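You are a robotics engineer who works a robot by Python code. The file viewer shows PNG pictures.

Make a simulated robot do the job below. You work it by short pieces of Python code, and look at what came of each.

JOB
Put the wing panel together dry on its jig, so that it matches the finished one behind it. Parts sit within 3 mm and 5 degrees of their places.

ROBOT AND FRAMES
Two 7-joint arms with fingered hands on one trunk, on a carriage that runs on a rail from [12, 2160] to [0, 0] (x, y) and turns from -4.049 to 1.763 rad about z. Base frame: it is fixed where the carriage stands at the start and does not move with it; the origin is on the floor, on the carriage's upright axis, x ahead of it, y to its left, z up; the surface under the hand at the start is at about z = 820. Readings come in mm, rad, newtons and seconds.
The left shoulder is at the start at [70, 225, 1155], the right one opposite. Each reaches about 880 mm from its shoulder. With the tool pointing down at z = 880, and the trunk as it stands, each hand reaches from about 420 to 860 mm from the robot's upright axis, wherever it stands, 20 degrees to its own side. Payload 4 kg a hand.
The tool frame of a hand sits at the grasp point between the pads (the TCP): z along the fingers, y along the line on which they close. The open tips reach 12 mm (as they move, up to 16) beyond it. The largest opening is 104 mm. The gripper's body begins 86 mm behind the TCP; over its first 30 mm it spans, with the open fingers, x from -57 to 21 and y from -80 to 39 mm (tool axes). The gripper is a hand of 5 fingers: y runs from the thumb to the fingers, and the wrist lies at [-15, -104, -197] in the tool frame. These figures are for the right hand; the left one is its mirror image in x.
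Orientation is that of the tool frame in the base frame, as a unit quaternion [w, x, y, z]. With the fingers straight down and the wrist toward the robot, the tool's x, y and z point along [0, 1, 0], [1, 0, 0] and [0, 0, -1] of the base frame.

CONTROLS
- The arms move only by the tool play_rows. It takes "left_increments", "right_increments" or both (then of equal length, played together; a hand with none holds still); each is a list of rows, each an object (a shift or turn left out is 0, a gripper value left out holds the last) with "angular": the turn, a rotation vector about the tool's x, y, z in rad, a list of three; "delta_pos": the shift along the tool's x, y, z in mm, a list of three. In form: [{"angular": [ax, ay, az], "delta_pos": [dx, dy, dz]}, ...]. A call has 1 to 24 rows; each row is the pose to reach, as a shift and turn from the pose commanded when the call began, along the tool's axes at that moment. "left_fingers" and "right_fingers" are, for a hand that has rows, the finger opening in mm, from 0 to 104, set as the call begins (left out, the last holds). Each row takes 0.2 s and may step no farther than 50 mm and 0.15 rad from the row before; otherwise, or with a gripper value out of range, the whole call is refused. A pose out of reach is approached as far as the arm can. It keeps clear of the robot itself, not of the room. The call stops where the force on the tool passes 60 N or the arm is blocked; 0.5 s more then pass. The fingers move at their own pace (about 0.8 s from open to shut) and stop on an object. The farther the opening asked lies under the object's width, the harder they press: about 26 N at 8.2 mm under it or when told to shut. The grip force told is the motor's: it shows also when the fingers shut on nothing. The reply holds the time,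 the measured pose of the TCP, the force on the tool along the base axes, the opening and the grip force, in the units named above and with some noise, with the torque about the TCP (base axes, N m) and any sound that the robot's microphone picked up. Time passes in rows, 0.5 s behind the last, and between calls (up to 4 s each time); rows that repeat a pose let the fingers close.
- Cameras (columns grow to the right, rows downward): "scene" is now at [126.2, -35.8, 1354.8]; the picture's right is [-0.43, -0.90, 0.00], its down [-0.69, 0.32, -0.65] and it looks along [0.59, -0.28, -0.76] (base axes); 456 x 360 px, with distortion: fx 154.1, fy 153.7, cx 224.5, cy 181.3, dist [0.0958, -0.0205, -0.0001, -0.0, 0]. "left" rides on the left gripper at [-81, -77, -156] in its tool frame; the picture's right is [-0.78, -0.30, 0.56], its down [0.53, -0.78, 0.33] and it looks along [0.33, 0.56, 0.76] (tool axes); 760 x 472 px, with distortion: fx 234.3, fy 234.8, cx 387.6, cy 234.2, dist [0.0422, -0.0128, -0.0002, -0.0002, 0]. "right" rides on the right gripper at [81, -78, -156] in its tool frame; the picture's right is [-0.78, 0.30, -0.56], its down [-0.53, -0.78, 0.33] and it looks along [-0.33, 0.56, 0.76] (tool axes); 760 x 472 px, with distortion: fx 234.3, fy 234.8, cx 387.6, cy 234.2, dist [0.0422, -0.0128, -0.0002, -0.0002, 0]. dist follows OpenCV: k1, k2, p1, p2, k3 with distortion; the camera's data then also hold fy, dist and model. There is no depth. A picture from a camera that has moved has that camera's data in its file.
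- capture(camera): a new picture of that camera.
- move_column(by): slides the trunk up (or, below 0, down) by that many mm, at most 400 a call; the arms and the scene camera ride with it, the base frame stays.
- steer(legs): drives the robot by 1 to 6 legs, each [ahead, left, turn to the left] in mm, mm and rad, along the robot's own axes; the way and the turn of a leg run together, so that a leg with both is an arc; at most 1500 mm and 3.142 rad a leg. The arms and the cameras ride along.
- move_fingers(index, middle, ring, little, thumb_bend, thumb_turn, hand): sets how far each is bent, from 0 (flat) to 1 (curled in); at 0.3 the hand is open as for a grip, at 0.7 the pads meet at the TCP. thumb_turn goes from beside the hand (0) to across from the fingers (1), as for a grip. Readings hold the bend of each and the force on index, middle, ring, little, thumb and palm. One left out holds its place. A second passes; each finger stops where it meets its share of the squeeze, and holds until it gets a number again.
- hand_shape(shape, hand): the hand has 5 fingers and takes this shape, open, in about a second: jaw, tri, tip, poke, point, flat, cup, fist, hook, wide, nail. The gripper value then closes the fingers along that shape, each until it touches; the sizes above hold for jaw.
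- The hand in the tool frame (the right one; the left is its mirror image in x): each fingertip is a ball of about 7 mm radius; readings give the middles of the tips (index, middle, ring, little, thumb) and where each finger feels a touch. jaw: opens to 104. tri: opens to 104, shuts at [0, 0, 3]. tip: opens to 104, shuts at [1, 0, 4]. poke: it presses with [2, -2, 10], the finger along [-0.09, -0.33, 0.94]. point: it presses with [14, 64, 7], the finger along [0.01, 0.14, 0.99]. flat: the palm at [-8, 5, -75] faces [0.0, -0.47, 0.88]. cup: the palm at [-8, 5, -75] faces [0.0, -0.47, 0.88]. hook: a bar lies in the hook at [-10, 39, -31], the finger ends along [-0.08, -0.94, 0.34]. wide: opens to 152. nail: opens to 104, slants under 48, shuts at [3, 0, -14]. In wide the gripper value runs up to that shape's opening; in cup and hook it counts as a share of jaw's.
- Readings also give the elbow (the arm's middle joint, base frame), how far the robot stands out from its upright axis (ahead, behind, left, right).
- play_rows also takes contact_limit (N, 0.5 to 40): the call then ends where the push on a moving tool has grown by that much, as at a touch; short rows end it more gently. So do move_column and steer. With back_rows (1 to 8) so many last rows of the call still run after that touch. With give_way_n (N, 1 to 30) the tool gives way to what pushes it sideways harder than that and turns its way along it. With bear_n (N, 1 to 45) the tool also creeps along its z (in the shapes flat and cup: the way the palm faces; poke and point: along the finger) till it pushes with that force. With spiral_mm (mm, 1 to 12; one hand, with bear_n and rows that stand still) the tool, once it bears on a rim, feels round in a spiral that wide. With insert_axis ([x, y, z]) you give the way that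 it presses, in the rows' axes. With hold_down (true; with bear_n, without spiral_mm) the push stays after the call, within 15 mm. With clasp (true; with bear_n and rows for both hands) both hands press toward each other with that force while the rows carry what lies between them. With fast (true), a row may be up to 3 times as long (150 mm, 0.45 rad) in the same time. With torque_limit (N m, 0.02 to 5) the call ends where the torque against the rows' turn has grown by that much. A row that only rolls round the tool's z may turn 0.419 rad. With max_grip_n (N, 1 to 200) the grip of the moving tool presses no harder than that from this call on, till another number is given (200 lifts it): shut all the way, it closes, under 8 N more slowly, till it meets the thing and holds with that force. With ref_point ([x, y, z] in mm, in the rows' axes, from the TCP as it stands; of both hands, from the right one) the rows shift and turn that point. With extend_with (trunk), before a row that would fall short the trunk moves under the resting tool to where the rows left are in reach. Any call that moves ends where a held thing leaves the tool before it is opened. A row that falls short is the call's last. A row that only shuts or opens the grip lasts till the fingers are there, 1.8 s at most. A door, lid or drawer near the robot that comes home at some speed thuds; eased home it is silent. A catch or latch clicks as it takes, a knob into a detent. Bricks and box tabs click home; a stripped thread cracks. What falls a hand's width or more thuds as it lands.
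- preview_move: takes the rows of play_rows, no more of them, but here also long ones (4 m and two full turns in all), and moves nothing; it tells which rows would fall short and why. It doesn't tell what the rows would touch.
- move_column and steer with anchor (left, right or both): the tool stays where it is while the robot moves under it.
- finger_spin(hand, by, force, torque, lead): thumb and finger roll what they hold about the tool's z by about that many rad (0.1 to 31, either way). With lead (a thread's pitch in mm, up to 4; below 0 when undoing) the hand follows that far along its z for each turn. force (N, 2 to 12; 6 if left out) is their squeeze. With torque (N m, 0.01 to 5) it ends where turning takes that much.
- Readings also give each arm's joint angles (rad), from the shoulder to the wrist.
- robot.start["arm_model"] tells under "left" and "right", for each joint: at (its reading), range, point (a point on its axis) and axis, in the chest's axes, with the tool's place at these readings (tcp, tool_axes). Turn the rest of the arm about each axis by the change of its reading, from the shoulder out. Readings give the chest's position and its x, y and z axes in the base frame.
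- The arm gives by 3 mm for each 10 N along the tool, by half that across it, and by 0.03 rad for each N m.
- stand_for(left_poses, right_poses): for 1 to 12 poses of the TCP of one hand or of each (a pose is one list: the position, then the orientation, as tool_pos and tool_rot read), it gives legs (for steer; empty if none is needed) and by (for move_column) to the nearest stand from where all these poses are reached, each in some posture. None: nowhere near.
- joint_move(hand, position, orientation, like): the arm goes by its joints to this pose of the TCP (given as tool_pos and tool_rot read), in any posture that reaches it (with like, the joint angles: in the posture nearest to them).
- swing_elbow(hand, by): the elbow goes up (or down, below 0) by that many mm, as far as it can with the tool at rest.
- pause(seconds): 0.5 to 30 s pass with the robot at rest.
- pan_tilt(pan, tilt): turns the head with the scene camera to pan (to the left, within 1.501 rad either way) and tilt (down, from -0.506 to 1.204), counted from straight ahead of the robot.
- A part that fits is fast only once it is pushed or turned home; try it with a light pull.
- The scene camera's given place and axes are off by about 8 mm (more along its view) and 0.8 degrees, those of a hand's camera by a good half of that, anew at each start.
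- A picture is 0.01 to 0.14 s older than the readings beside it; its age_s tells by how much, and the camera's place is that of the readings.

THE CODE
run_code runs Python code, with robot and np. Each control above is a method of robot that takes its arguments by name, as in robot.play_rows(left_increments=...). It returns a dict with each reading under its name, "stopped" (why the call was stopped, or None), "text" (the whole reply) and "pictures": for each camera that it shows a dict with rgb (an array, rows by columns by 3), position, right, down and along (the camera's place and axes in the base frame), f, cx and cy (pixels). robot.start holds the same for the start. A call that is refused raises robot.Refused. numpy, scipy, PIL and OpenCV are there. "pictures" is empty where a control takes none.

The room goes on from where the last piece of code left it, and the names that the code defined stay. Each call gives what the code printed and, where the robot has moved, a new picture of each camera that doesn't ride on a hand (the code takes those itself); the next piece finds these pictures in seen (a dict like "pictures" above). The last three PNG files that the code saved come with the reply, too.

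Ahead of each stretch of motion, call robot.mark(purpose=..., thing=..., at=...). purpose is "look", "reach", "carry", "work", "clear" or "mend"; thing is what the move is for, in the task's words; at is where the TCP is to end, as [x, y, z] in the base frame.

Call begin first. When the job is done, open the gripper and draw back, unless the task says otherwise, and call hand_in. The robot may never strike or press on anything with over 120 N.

Request:
begin()

```text
The code runs in /workdir/runs/start0.
clock: 0.0
left_tool_pos: [623.2, 42.6, 1132.8]
left_tool_rot: [0.001, 0.707, 0.707, 0.001]
left_ft_force: [0.1, -0.6, -0.2]
left_torque: [-0.01, -0.01, -0.04]
left_finger_gap: 103.6
left_grip_force: 0.3
left_shape: jaw
left_bend: [0.3, 0.3, 0.3, 0.3, 0.3, 0.97]
left_finger forces: [0.1, 0.0, 0.0, 0.1, 0.0, 0.0]
left_fingertips: [[-6.2, 58.0, 3.2], [10.6, 58.6, 4.4], [28.1, 59.6, 0.2], [42.6, 56.4, -19.4], [0.1, -58.9, 1.9]]
left_joint angles: [1.452, 0.206, -0.836, 1.501, 0.731, -1.908, 0.853]
left_elbow: [403.8, 281.0, 1127.3]
right_tool_pos: [436.1, -448.4, 1167.3]
right_tool_rot: [-0.001, 0.707, 0.707, 0.0]
right_ft_force: [-0.3, -0.5, -0.3]
right_torque: [0.0, -0.03, 0.02]
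right_finger_gap: 103.5
right_grip_force: 0.1
right_shape: jaw
right_bend: [0.3, 0.3, 0.3, 0.3, 0.3, 0.97]
right_finger forces: [0.0, 0.0, 0.0, 0.0, 0.0, 0.0]
right_fingertips: [[6.0, 58.0, 3.4], [-11.1, 58.8, 4.3], [-27.5, 59.6, 0.0], [-42.4, 57.1, -18.6], [0.1, -59.3, 2.2]]
right_joint angles: [0.23, 1.649, 0.393, 1.923, 1.63, -1.524, 0.382]
right_elbow: [81.8, -564.2, 1192.5]
trunk travel left (down, up): [-650.0, 290.0]
robot x, y, heading: [-1.9, -2.9, -0.0]
stands out: [700.0, 228.0, 2381.0, 629.0]
chest position: [-0.2, -0.7, 1155.0]
chest axes: [[1.0, 0.0, 0.0], [0.0, 1.0, 0.0], [0.0, 0.0, 1.0]]
head pan, tilt: [-0.442, 0.864]
at 0 s; pictures: scene
```

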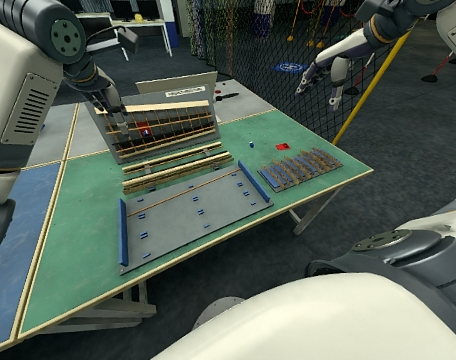

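```python
import cv2, json
from PIL import Image
print(robot.start.keys())
for k,v in robot.start.items():
    if k not in('pictures','text'): print(k, v)
P={}
for c in ['scene','left','right']:
    r=robot.capture(camera=c)
    p=r['pictures'][c]
    P[c]=p
    print(c,{k:v for k,v in p.items() if k!='rgb'})
    im=Image.fromarray(p['rgb'])
    s=3 if c=='scene' else 2
    im.resize((im.width*s,im.height*s),Image.LANCZOS).save(f'{c}0.png')
```

```text
dict_keys(['stopped', 'text', 'clock', 'left_tool_pos', 'left_tool_rot', 'left_ft_force', 'left_torque', 'left_finger_gap', 'left_grip_force', 'left_shape', 'left_bend', 'left_finger forces', 'left_fingertips', 'left_joint angles', 'left_elbow', 'right_tool_pos', 'right_tool_rot', 'right_ft_force', 'right_torque', 'right_finger_gap', 'right_grip_force', 'right_shape', 'right_bend', 'right_finger forces', 'right_fingertips', 'right_joint angles', 'right_elbow', 'trunk travel left (down, up)', 'robot x, y, heading', 'stands out', 'chest position', 'chest axes', 'head pan, tilt', 'pictures', 'arm_model'])
stopped None
clock 0.0
left_tool_pos [623.2, 42.6, 1132.8]
left_tool_rot [0.001, 0.707, 0.707, 0.001]
left_ft_force [0.1, -0.6, -0.2]
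left_torque [-0.01, -0.01, -0.04]
left_finger_gap 103.6
left_grip_force 0.3
left_shape jaw
left_bend [0.3, 0.3, 0.3, 0.3, 0.3, 0.97]
left_finger forces [0.1, 0.0, 0.0, 0.1, 0.0, 0.0]
left_fingertips [[-6.2, 58.0, 3.2], [10.6, 58.6, 4.4], [28.1, 59.6, 0.2], [42.6, 56.4, -19.4], [0.1, -58.9, 1.9]]
left_joint angles [1.452, 0.206, -0.836, 1.501, 0.731, -1.908, 0.853]
left_elbow [403.8, 281.0, 1127.3]
right_tool_pos [436.1, -448.4, 1167.3]
right_tool_rot [-0.001, 0.707, 0.707, 0.0]
right_ft_force [-0.3, -0.5, -0.3]
right_torque [0.0, -0.03, 0.02]
right_finger_gap 103.5
right_grip_force 0.1
right_shape jaw
right_bend [0.3, 0.3, 0.3, 0.3, 0.3, 0.97]
right_finger forces [0.0, 0.0, 0.0, 0.0, 0.0, 0.0]
right_fingertips [[6.0, 58.0, 3.4], [-11.1, 58.8, 4.3], [-27.5, 59.6, 0.0], [-42.4, 57.1, -18.6], [0.1, -59.3, 2.2]]
right_joint angles [0.23, 1.649, 0.393, 1.923, 1.63, -1.524, 0.382]
right_elbow [81.8, -564.2, 1192.5]
trunk travel left (down, up) [-650.0, 290.0]
robot x, y, heading [-1.9, -2.9, -0.0]
stands out [700.0, 228.0, 2381.0, 629.0]
chest position [-0.2, -0.7, 1155.0]
chest axes [[1.0, 0.0, 0.0], [0.0, 1.0, 0.0], [0.0, 0.0, 1.0]]
head pan, tilt [-0.442, 0.864]
arm_model {'left': {'at': [1.45176, 0.2056, -0.83654, 1.50168, 0.73129, -1.90799, 0.85312], 'range': [[-1.15192, 2.96706], [-0.40143, 2.56563], [-2.56563, 2.56563], [0.03491, 2.51327], [-2.86234, 2.86234], [-2.00713, 2.00713], [-3.00197, 3.00197]], 'point': [[70.0, 155.0, 0.0], [70.0, 225.0, 0.0], [169.1, 245.8, -11.8], [405.1, 279.9, -26.6], [454.5, 212.1, 35.5], [519.0, 57.5, 174.3], [552.1, 57.5, 130.4]], 'axis': [[0.0, -1.0, 0.0], [0.1187, 0.0, 0.9929], [-0.972, -0.2041, 0.1162], [0.0477, -0.6559, -0.7533], [-0.2966, 0.7109, -0.6378], [-0.6016, -0.6577, -0.4534], [-0.6018, -0.0001, 0.7986]], 'slides': [False, False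, False, False, False, False, False], 'tcp': [623.5, 42.5, -22.9], 'tool_axes': [[-0.0001, 1.0, 0.0], [1.0, 0.0001, 0.0], [0.0, 0.0, -1.0]]}, 'right': {'at': [0.23056, 1.64916, 0.392, 1.92423, 1.62961, -1.52315, 0.38275], 'range': [[-1.15192, 2.96706], [-0.40143, 2.56563], [-2.56563, 2.56563], [0.03491, 2.51327], [-2.86234, 2.86234], [-2.00713, 2.00713], [-3.00197, 3.00197]], 'point': [[70.0, -155.0, 0.0], [70.0, -225.0, 0.0], [68.1, -326.7, 7.8], [80.1, -563.4, 37.5], [164.1, -543.7, 96.2], [331.4, -462.5, 209.3], [364.5, -462.5, 165.4]], 'axis': [[0.0, -1.0, 0.0], [-0.9735, 0.0, -0.2286], [-0.0179, -0.9969, 0.0762], [-0.5825, 0.0723, 0.8096], [0.7686, 0.3731, 0.5197], [0.2983, -0.9276, 0.2248], [0.6018, 0.0, -0.7986]], 'slides': [False, False, False, False, False, False, False], 'tcp': [435.8, -447.5, 12.0], 'tool_axes': [[0.0, 1.0, -0.0001], [1.0, 0.0, 0.0], [0.0, -0.0001, -1.0]]}}
scene {'position': array([ 126.2,  -35.8, 1354.8]), 'right': array([-0.4267, -0.9044,  0.    ]), 'down': array([-0.6877,  0.3245, -0.6494]), 'along': array([ 0.5873, -0.2771, -0.7604]), 'f': 154.1, 'cx': 224.5, 'cy': 181.3, 'fy': 153.7, 'dist': array([ 0.0958, -0.0205, -0.0001, -0.    ,  0.    ]), 'model': 'radial', 'age_s': 0.086}
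left {'position': array([ 544.9,  -37.8, 1288.3]), 'right': array([-0.2968, -0.777 , -0.5551]), 'down': array([-0.7775,  0.5341, -0.3319]), 'along': array([ 0.5544,  0.3331, -0.7627]), 'f': 234.3, 'cx': 387.6, 'cy': 234.2, 'fy': 234.8, 'dist': array([ 0.0422, -0.0128, -0.0002, -0.0002,  0.    ]), 'model': 'radial', 'age_s': 0.087}
right {'position': array([ 357.7, -365.4, 1322. ]), 'right': array([ 0.2962, -0.777 ,  0.5556]), 'down': array([-0.7778, -0.5338, -0.3318]), 'along': array([ 0.5544, -0.3339, -0.7624]), 'f': 234.3, 'cx': 387.6, 'cy': 234.2, 'fy': 234.8, 'dist': array([ 0.0422, -0.0128, -0.0002, -0.0002,  0.    ]), 'model': 'radial', 'age_s': 0.094}
at 0 s; pictures: scene0.png, left0.png, right0.png
```

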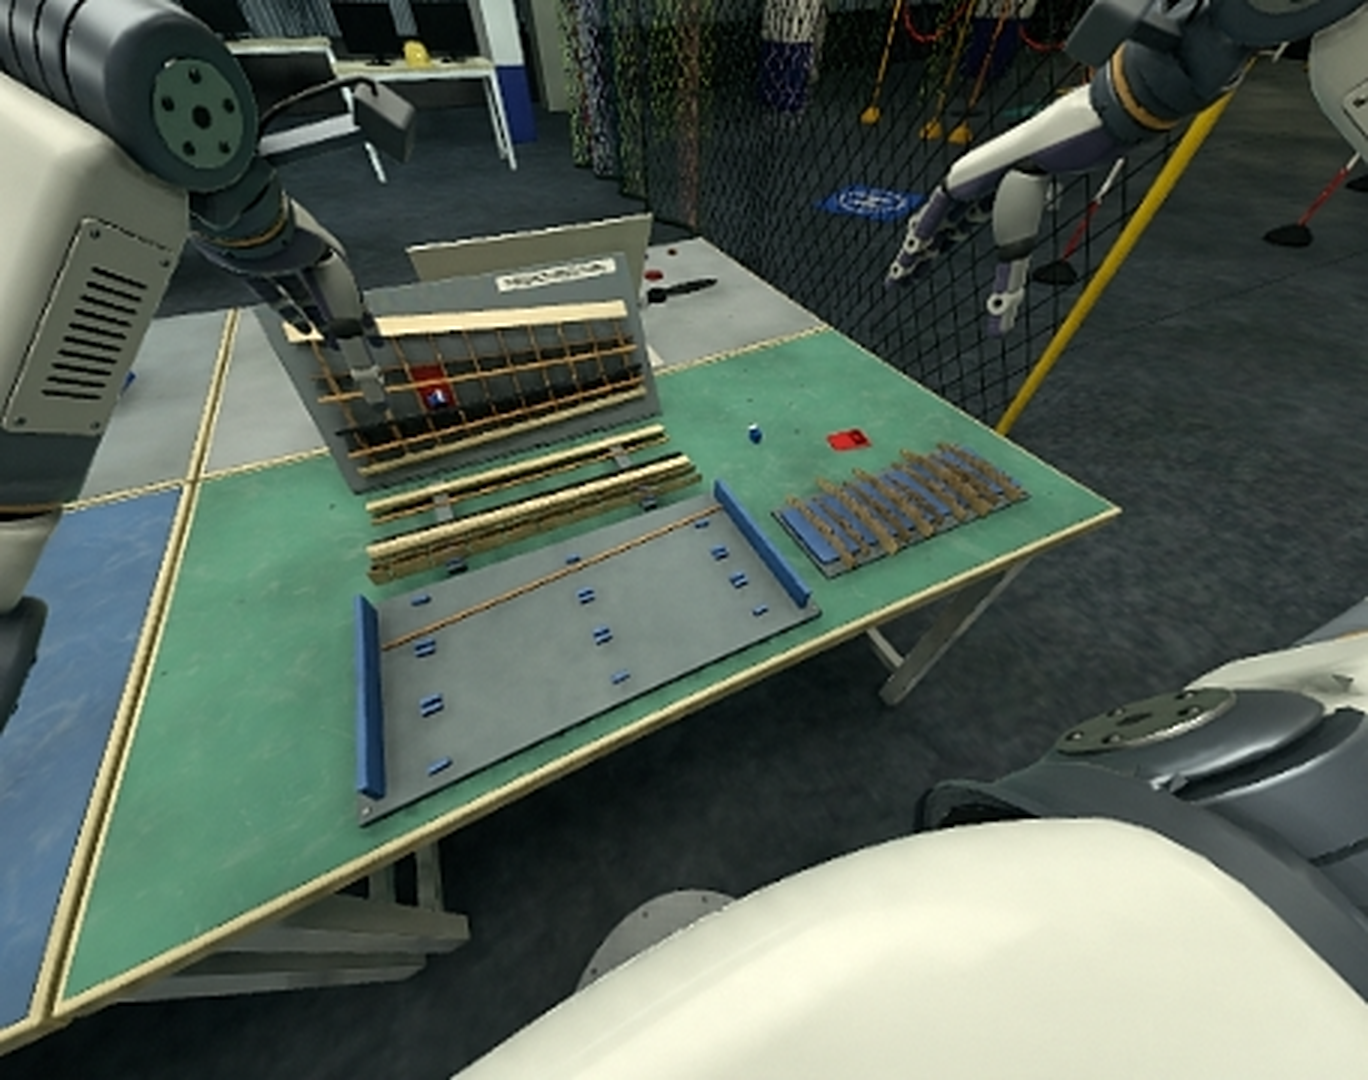

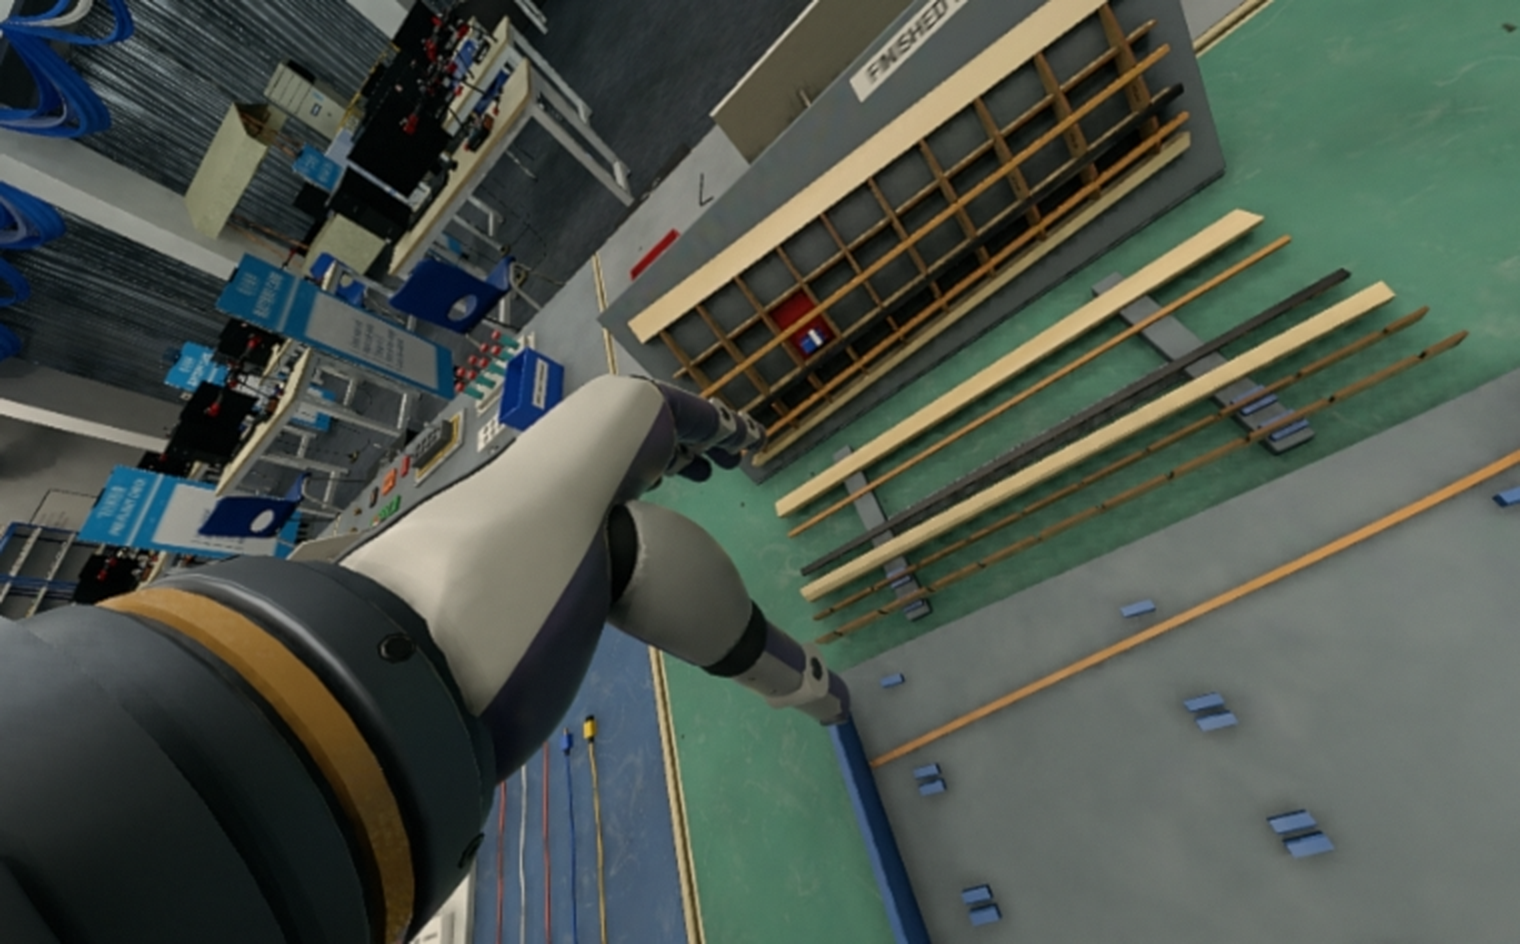

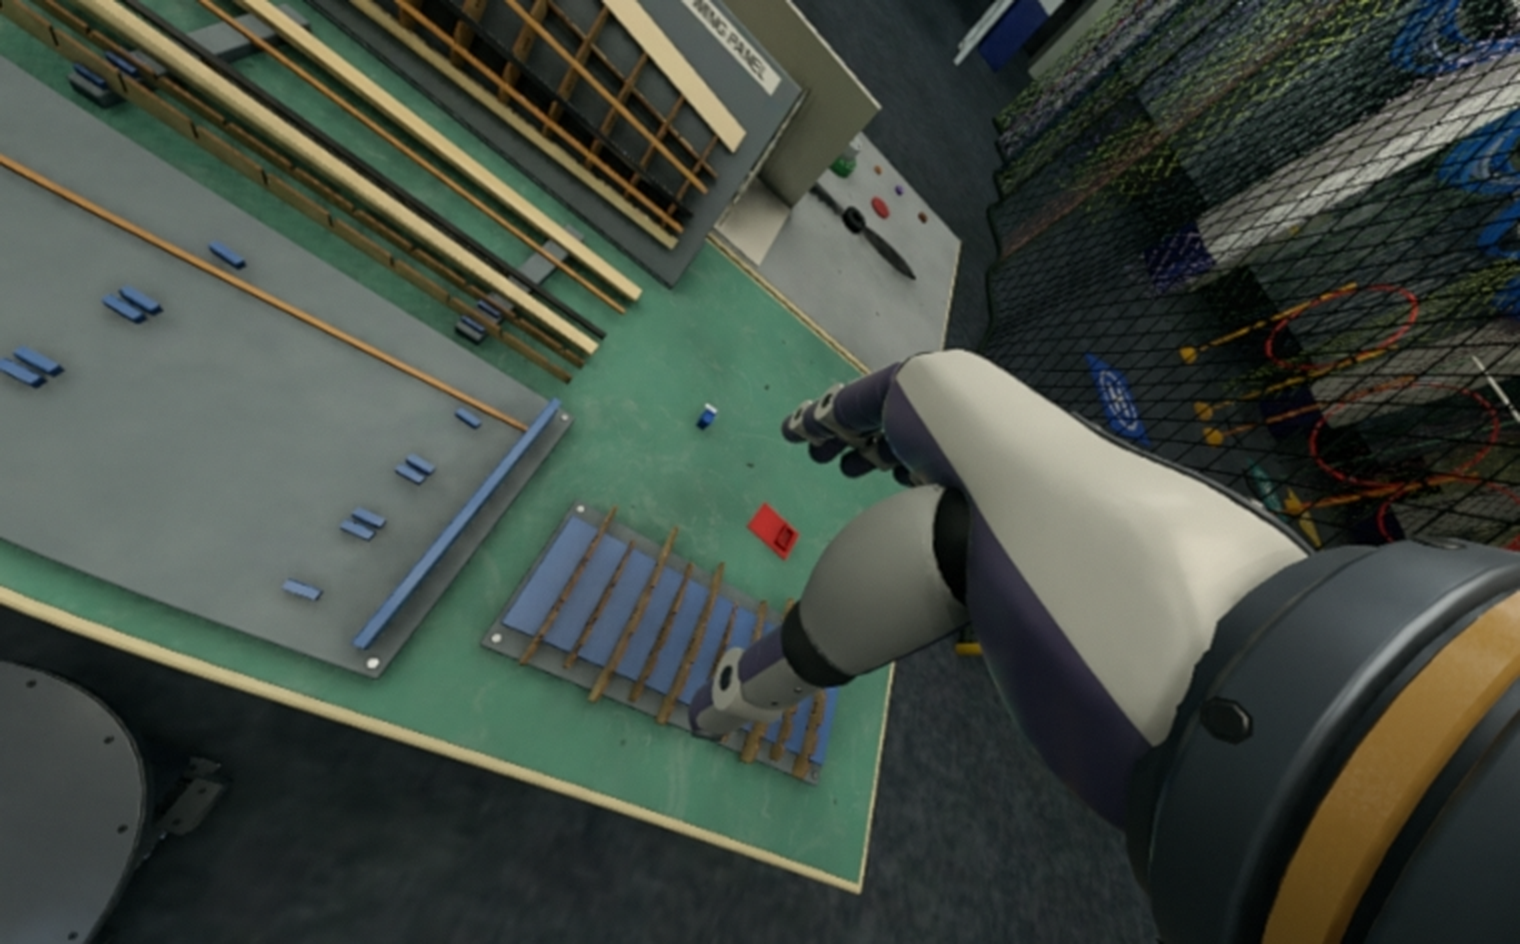

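```python
import cv2, pickle, os
from scipy.spatial.transform import Rotation as Rot
from PIL import Image, ImageDraw
def grab(c,n=8):
    acc=None;ps=[]
    for i in range(n):
        r=robot.capture(camera=c); p=r['pictures'][c]
        a=p['rgb'].astype(np.float32)
        acc=a if acc is None else acc+a
        ps.append(p)
    q=dict(ps[-1]); q['rgb']=(acc/n); q['cam']=c
    for k in ['position','right','down','along']:
        q[k]=np.mean([x[k] for x in ps],0)
    q['read']={k:v for k,v in r.items() if k not in('pictures','text')}
    q['spread']=np.std([x['position'] for x in ps],0)
    return q
def camR(p):
    R=np.array([p['right'],p['down'],p['along']],float)
    U,_,Vt=np.linalg.svd(R); return U@Vt
def proj(p,X):
    X=np.asarray(X,float); sh=X.shape[:-1]; X=X.reshape(-1,3)
    c=(X-p['position'])@camR(p).T
    z=np.maximum(c[:,2],1e-3)
    x=c[:,0]/z;y=c[:,1]/z
    k1,k2,p1,p2,k3=p['dist']; r2=x*x+y*y
    r2c=np.minimum(r2,4.2)
    d=1+k1*r2c+k2*r2c**2+k3*r2c**3
    xd=x*d+2*p1*x*y+p2*(r2+2*x*x); yd=y*d+p1*(r2+2*y*y)+2*p2*x*y
    return np.stack([p['f']*xd+p['cx'],p['fy']*yd+p['cy']],-1).reshape(*sh,2)
def ray(p,uv):
    uv=np.asarray(uv,float); sh=uv.shape[:-1]; uv=uv.reshape(-1,2)
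    xd=(uv[:,0]-p['cx'])/p['f']; yd=(uv[:,1]-p['cy'])/p['fy']
    k1,k2,p1,p2,k3=p['dist']; x=xd.copy();y=yd.copy()
    for _ in range(60):
        r2=x*x+y*y; r2c=np.minimum(r2,4.2); d=1+k1*r2c+k2*r2c**2+k3*r2c**3
        x=(xd-2*p1*x*y-p2*(r2+2*x*x))/d; y=(yd-p1*(r2+2*y*y)-2*p2*x*y)/d
    v=np.stack([x,y,np.ones_like(x)],-1)@camR(p)
    v/=np.linalg.norm(v,axis=1,keepdims=True)
    return v.reshape(*sh,3)
def onz(p,uv,z):
    v=ray(p,uv); t=(z-p['position'][2])/v[...,2]
    return p['position']+v*t[...,None]
def tri(obs):
    A=np.zeros((3,3));b=np.zeros(3)
    for p,uv in obs:
        v=ray(p,uv); M=np.eye(3)-np.outer(v,v); A+=M;b+=M@p['position']
    X=np.linalg.solve(A,b)
    return X,[np.round(proj(p,X)-np.array(uv),2) for p,uv in obs]
def plane_view(p,O,eu,ev,ur,vr,s,gamma=1.0,grid=20,gain=1.0):
    # picture: columns along eu from ur[0]..ur[1], rows along ev
    nu=int(abs(ur[1]-ur[0])*s);nv=int(abs(vr[1]-vr[0])*s)
    u=ur[0]+np.sign(ur[1]-ur[0])*np.arange(nu)/s; v=vr[0]+np.sign(vr[1]-vr[0])*np.arange(nv)/s
    X=np.array(O,float)+u[None,:,None]*np.array(eu,float)+v[:,None,None]*np.array(ev,float)
    uv=proj(p,X).astype(np.float32)
    im=cv2.remap(p['rgb'].astype(np.float32),uv[...,0],uv[...,1],cv2.INTER_CUBIC)
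    im=np.clip(255*(np.clip(im*gain,0,255)/255)**gamma,0,255).astype(np.uint8)
    im=Image.fromarray(im); d=ImageDraw.Draw(im)
    if grid:
        for g in np.arange(np.ceil(min(ur)/grid)*grid,max(ur),grid):
            c=abs(g-ur[0])*s; d.line([c,0,c,8],fill=(255,255,0)); d.text((c+2,8),f'{g:.0f}',fill=(255,255,0))
            for h in np.arange(np.ceil(min(vr)/grid)*grid,max(vr),grid):
                r=abs(h-vr[0])*s; d.point([(c,r),(c+1,r),(c-1,r),(c,r+1),(c,r-1)],fill=(255,0,255))
        for h in np.arange(np.ceil(min(vr)/grid)*grid,max(vr),grid):
            r=abs(h-vr[0])*s; d.line([0,r,8,r],fill=(255,255,0)); d.text((10,r-5),f'{h:.0f}',fill=(255,255,0))
    return im
def top(p,z,xr,yr,s,**k):
    # x up, y to the left
    return plane_view(p,[0,0,z],[0,1,0],[1,0,0],(max(yr),min(yr)),(max(xr),min(xr)),s,**k)
def crop(p,u0,u1,v0,v1,s,gamma=1.0,grid=10,gain=1.0):
    u=u0+np.arange(int((u1-u0)*s))/s; v=v0+np.arange(int((v1-v0)*s))/s
    U,V=np.meshgrid(u,v)
    im=cv2.remap(p['rgb'].astype(np.float32),U.astype(np.float32),V.astype(np.float32),cv2.INTER_LANCZOS4)
    im=np.clip(255*(np.clip(im*gain,0,255)/255)**gamma,0,255).astype(np.uint8)
    im=Image.fromarray(im); d=ImageDraw.Draw(im)
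    if grid:
        for g in range(int(np.ceil(u0/grid)*grid),int(u1),grid):
            c=(g-u0)*s; d.line([c,0,c,8],fill=(255,255,0)); d.text((c+2,8),str(g),fill=(255,255,0))
            for h in range(int(np.ceil(v0/grid)*grid),int(v1),grid):
                r=(h-v0)*s; d.point([(c,r),(c+1,r),(c-1,r),(c,r+1),(c,r-1)],fill=(255,0,255))
        for h in range(int(np.ceil(v0/grid)*grid),int(v1),grid):
            r=(h-v0)*s; d.line([0,r,8,r],fill=(255,255,0)); d.text((10,r-5),str(h),fill=(255,255,0))
    return im
S0=grab('scene',16);L0=grab('left',16);R0=grab('right',16)
print(S0['spread'],L0['spread'],R0['spread'],L0['read'].get('clock'))
print(L0['position'],R0['position'])
top(S0,820,(250,950),(400,-750),1.3,grid=50).save('a.png')
top(L0,820,(250,950),(400,-750),1.3,grid=50).save('b.png')
top(R0,820,(250,950),(400,-750),1.3,grid=50).save('c.png')
```

```text
[2.84217094e-14 7.10542736e-15 2.27373675e-13] [1.13686838e-13 0.00000000e+00 2.27373675e-13] [1.13686838e-13 5.68434189e-14 0.00000000e+00] None
[ 544.9  -37.8 1288.3] [ 357.7 -365.4 1322. ]
at 0 s; pictures: a.png, b.png, c.png
```

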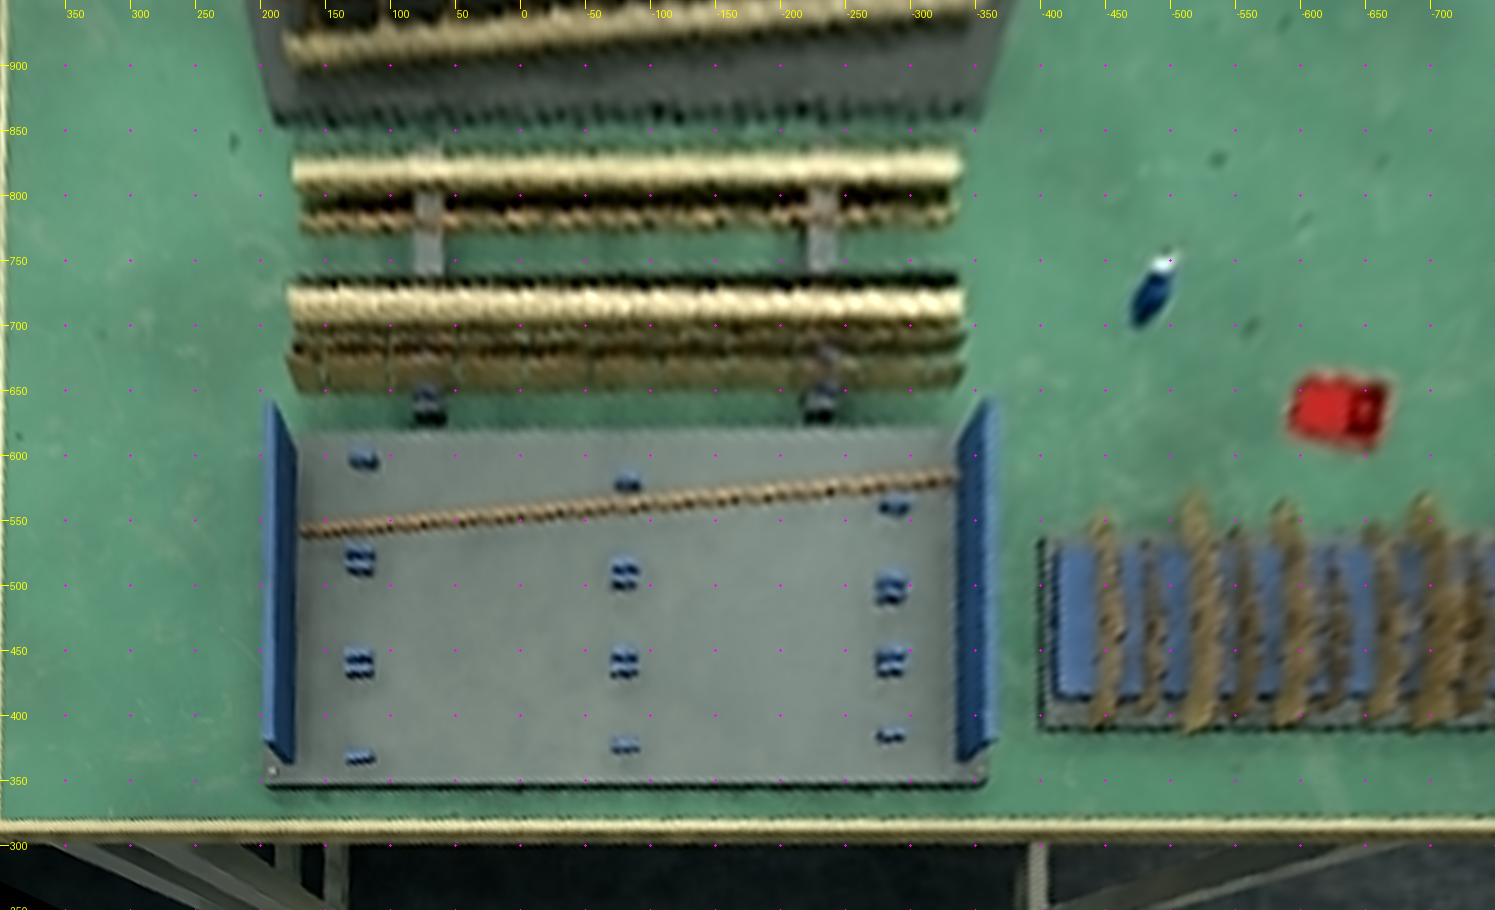

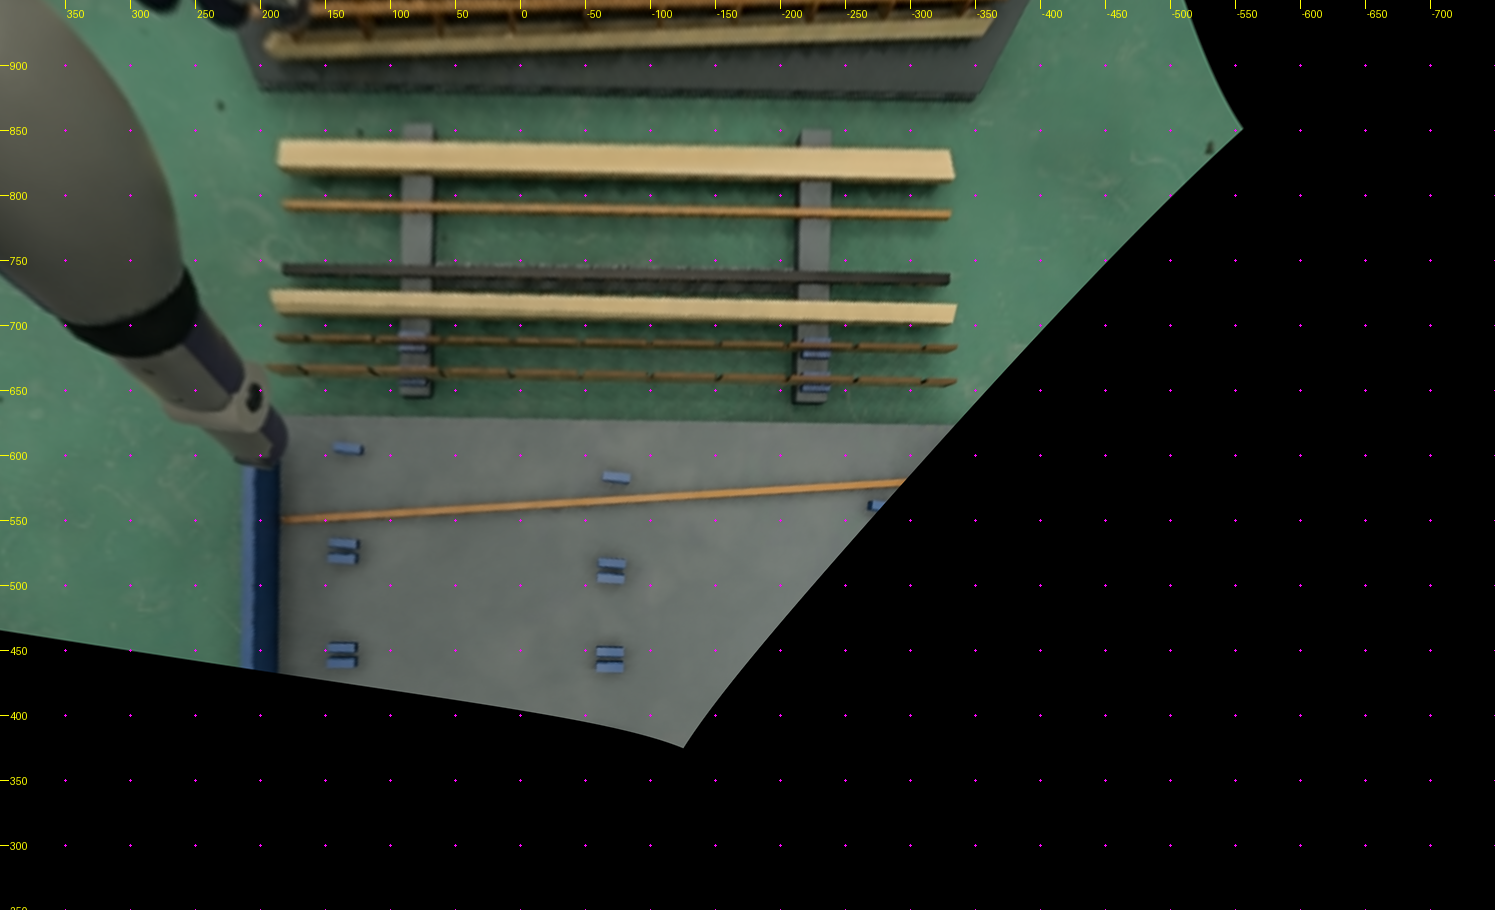

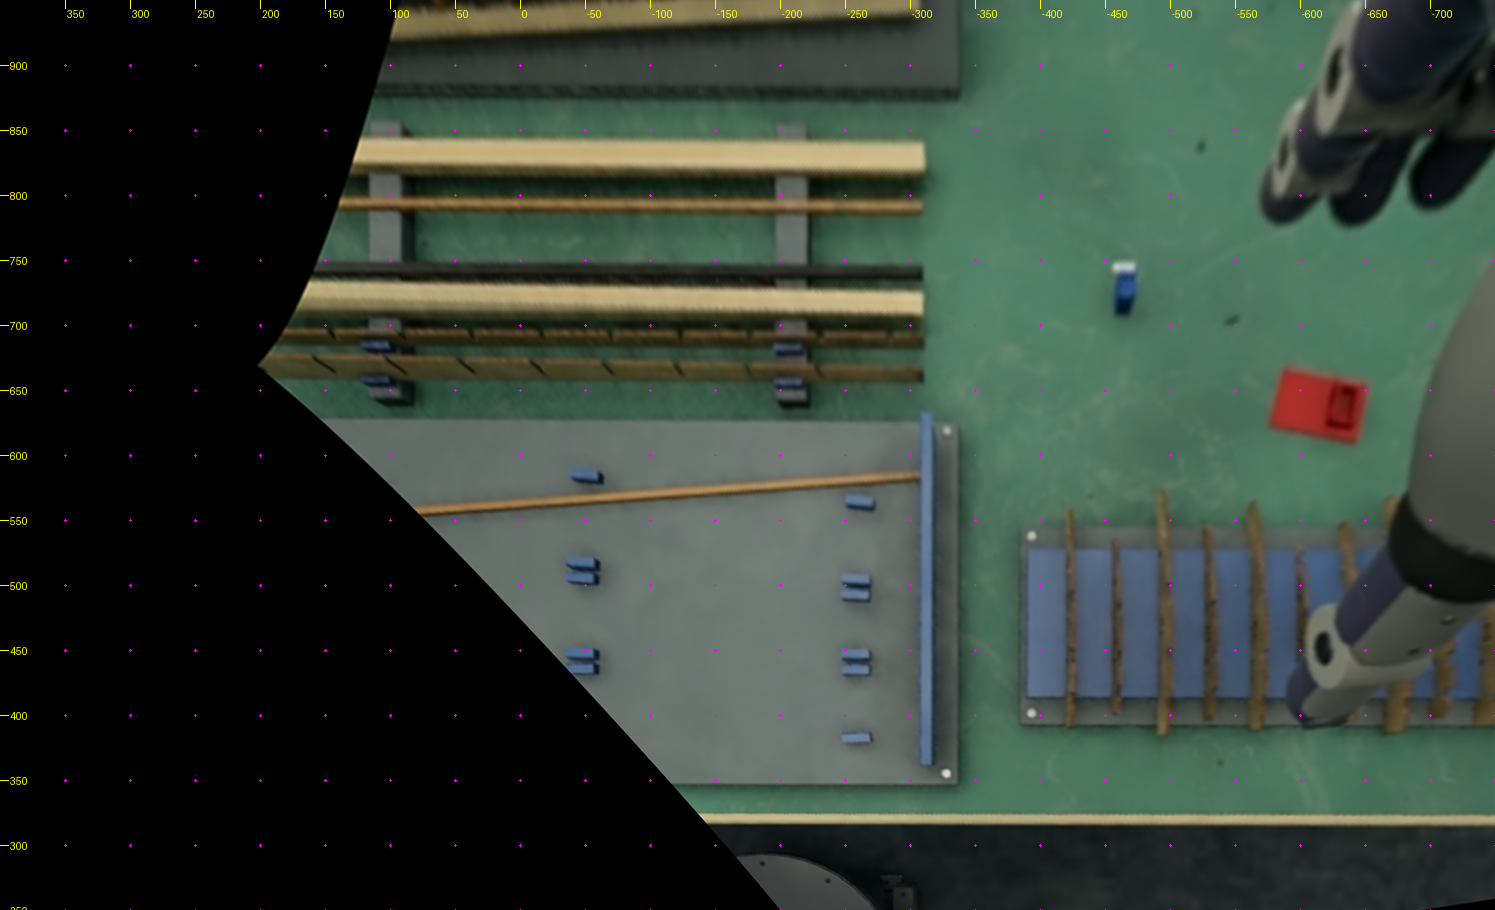

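```python
crop(L0,290,470,90,250,8,gamma=0.7).save('a.png')
crop(L0,440,630,0,160,8,gamma=0.7).save('b.png')
crop(R0,150,410,0,170,6,gamma=0.7).save('c.png')
```

```text
at 0 s; pictures: a.png, b.png, c.png
```

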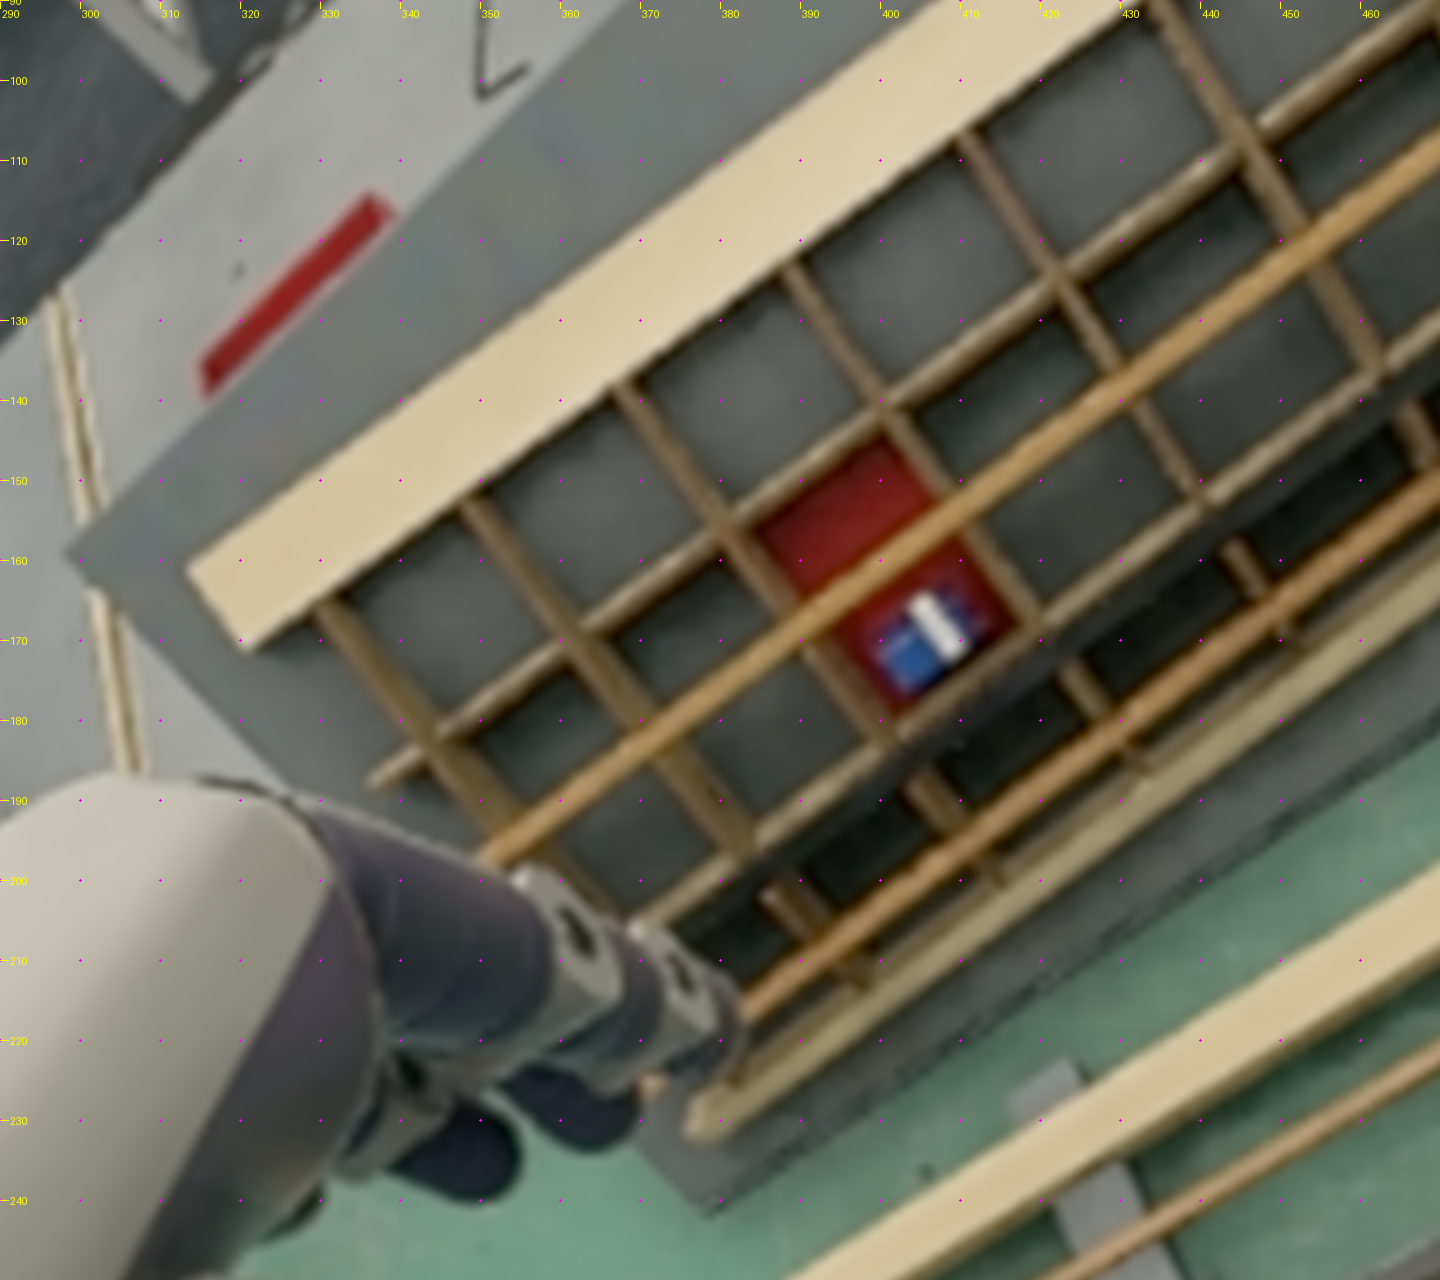

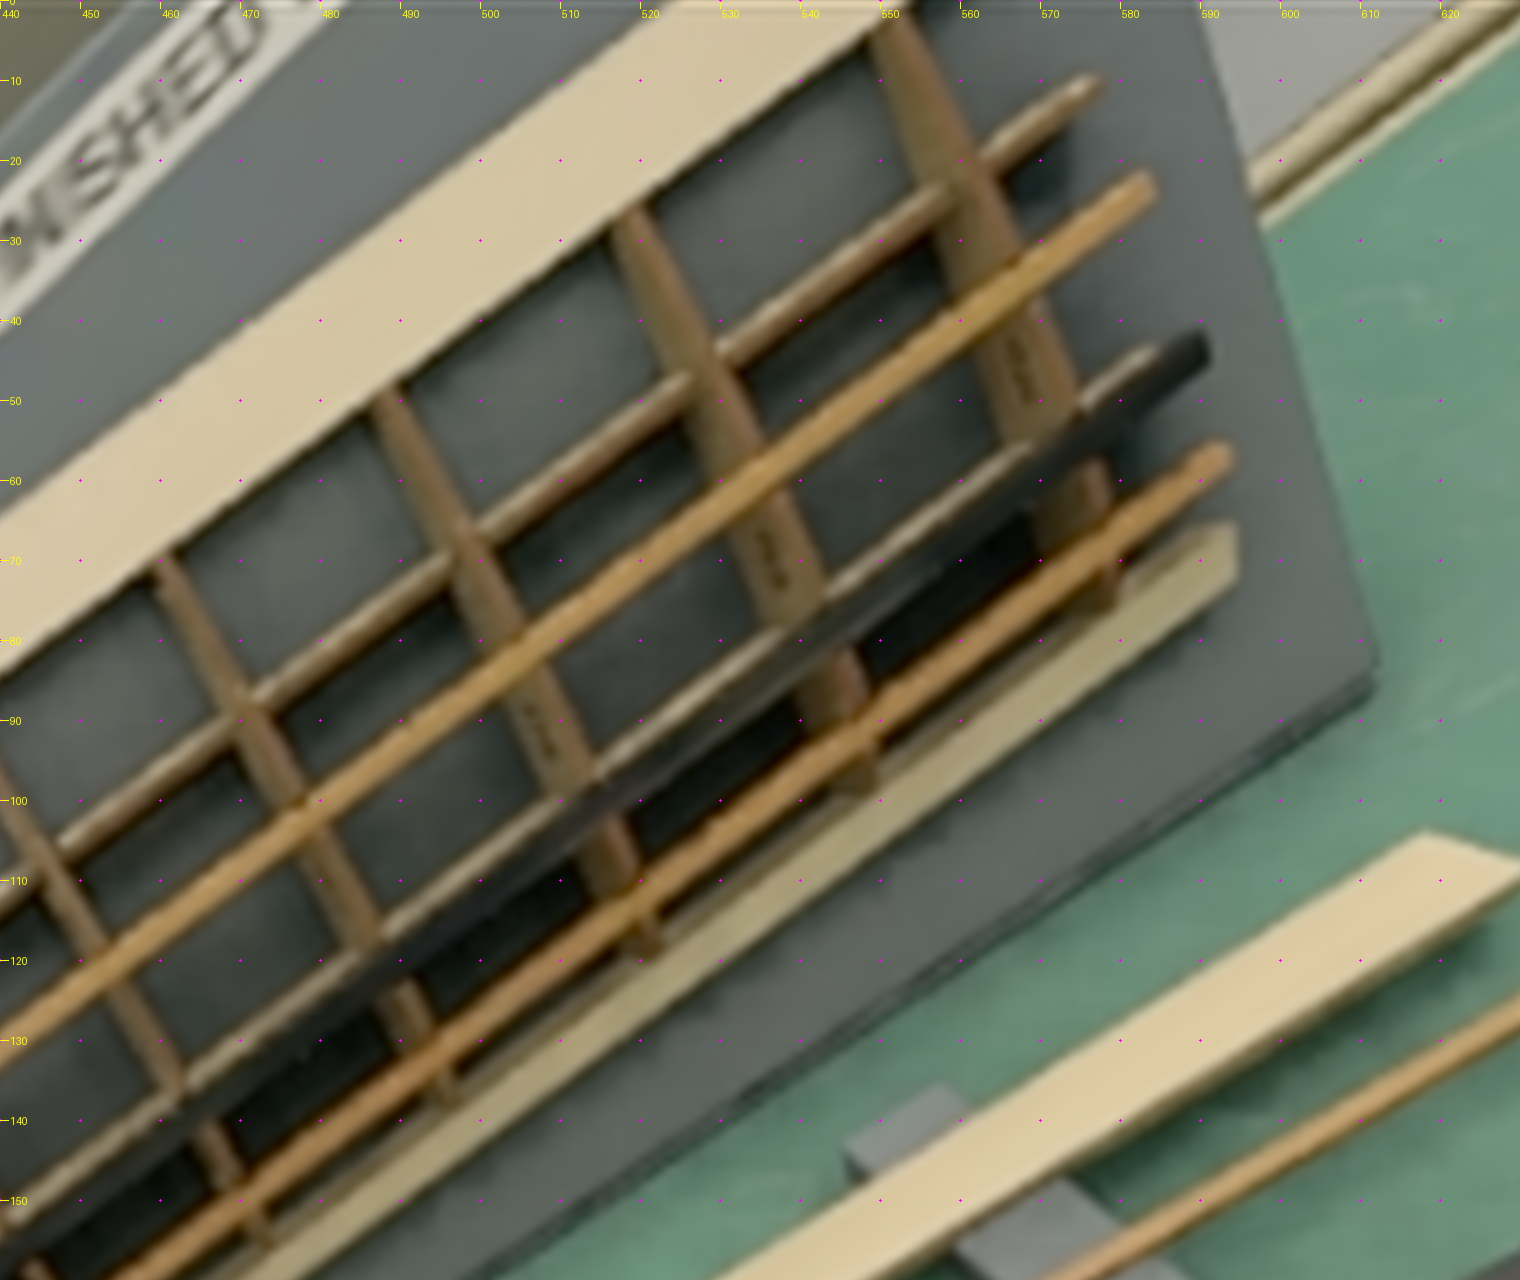

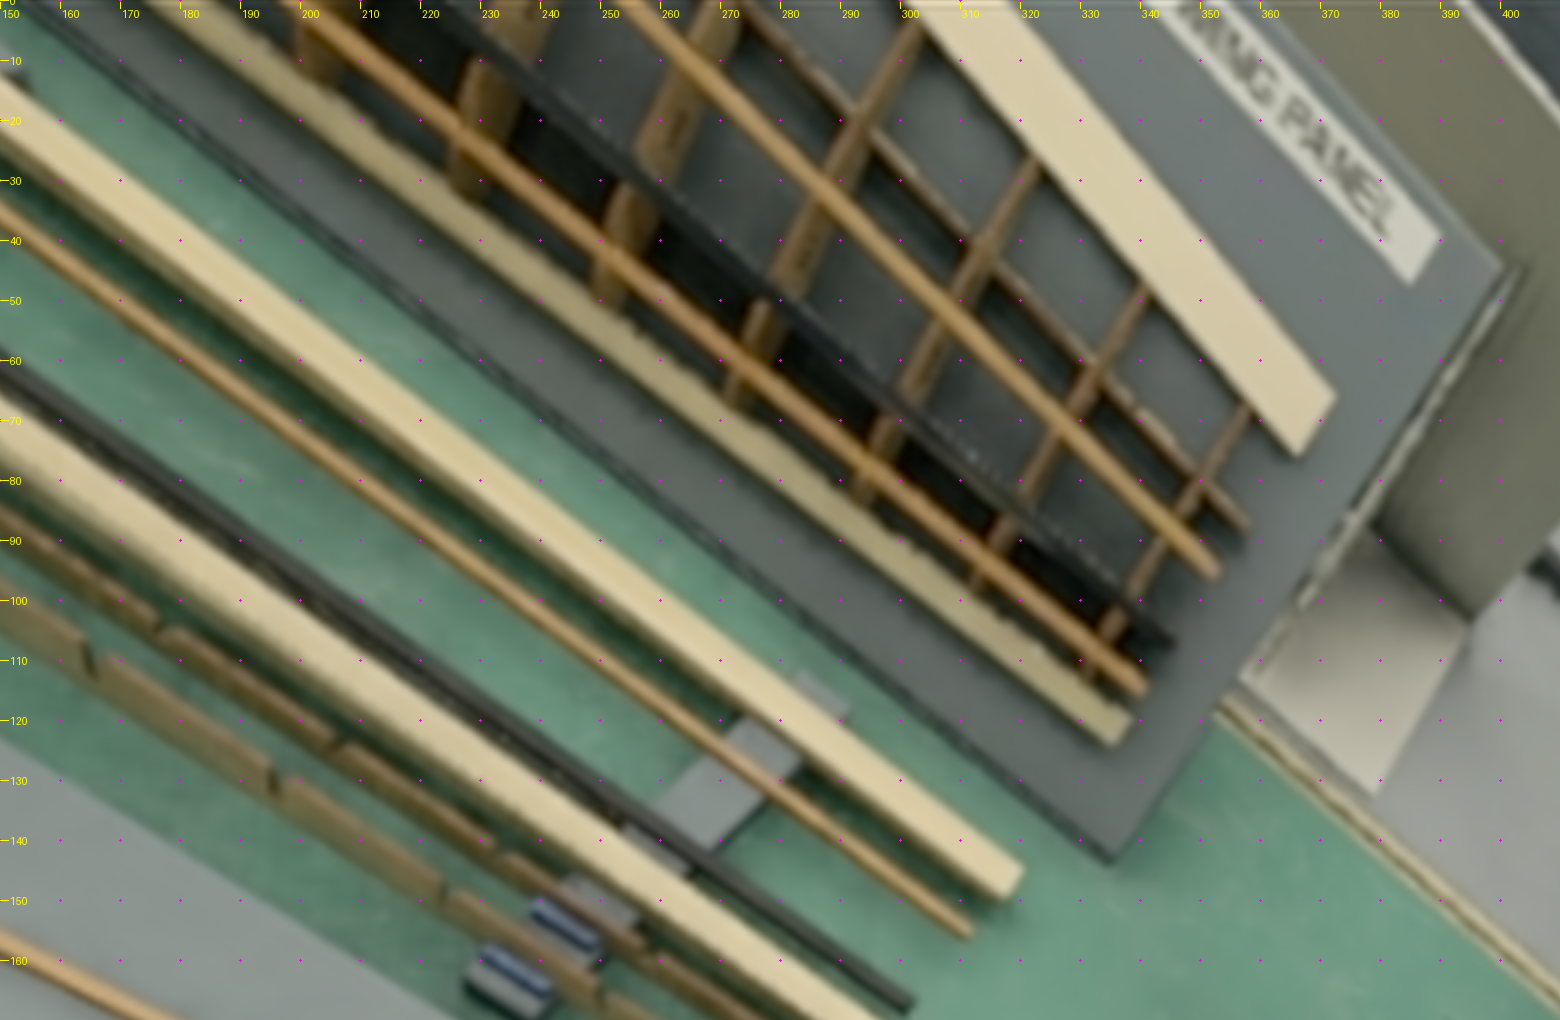

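```python
crop(R0,230,430,190,400,7,gamma=0.75).save('a.png')
crop(S0,240,350,130,200,13,gamma=0.75).save('b.png')
crop(L0,540,750,90,250,7,gamma=0.75).save('c.png')
```

```text
at 0 s; pictures: a.png, b.png, c.png
```

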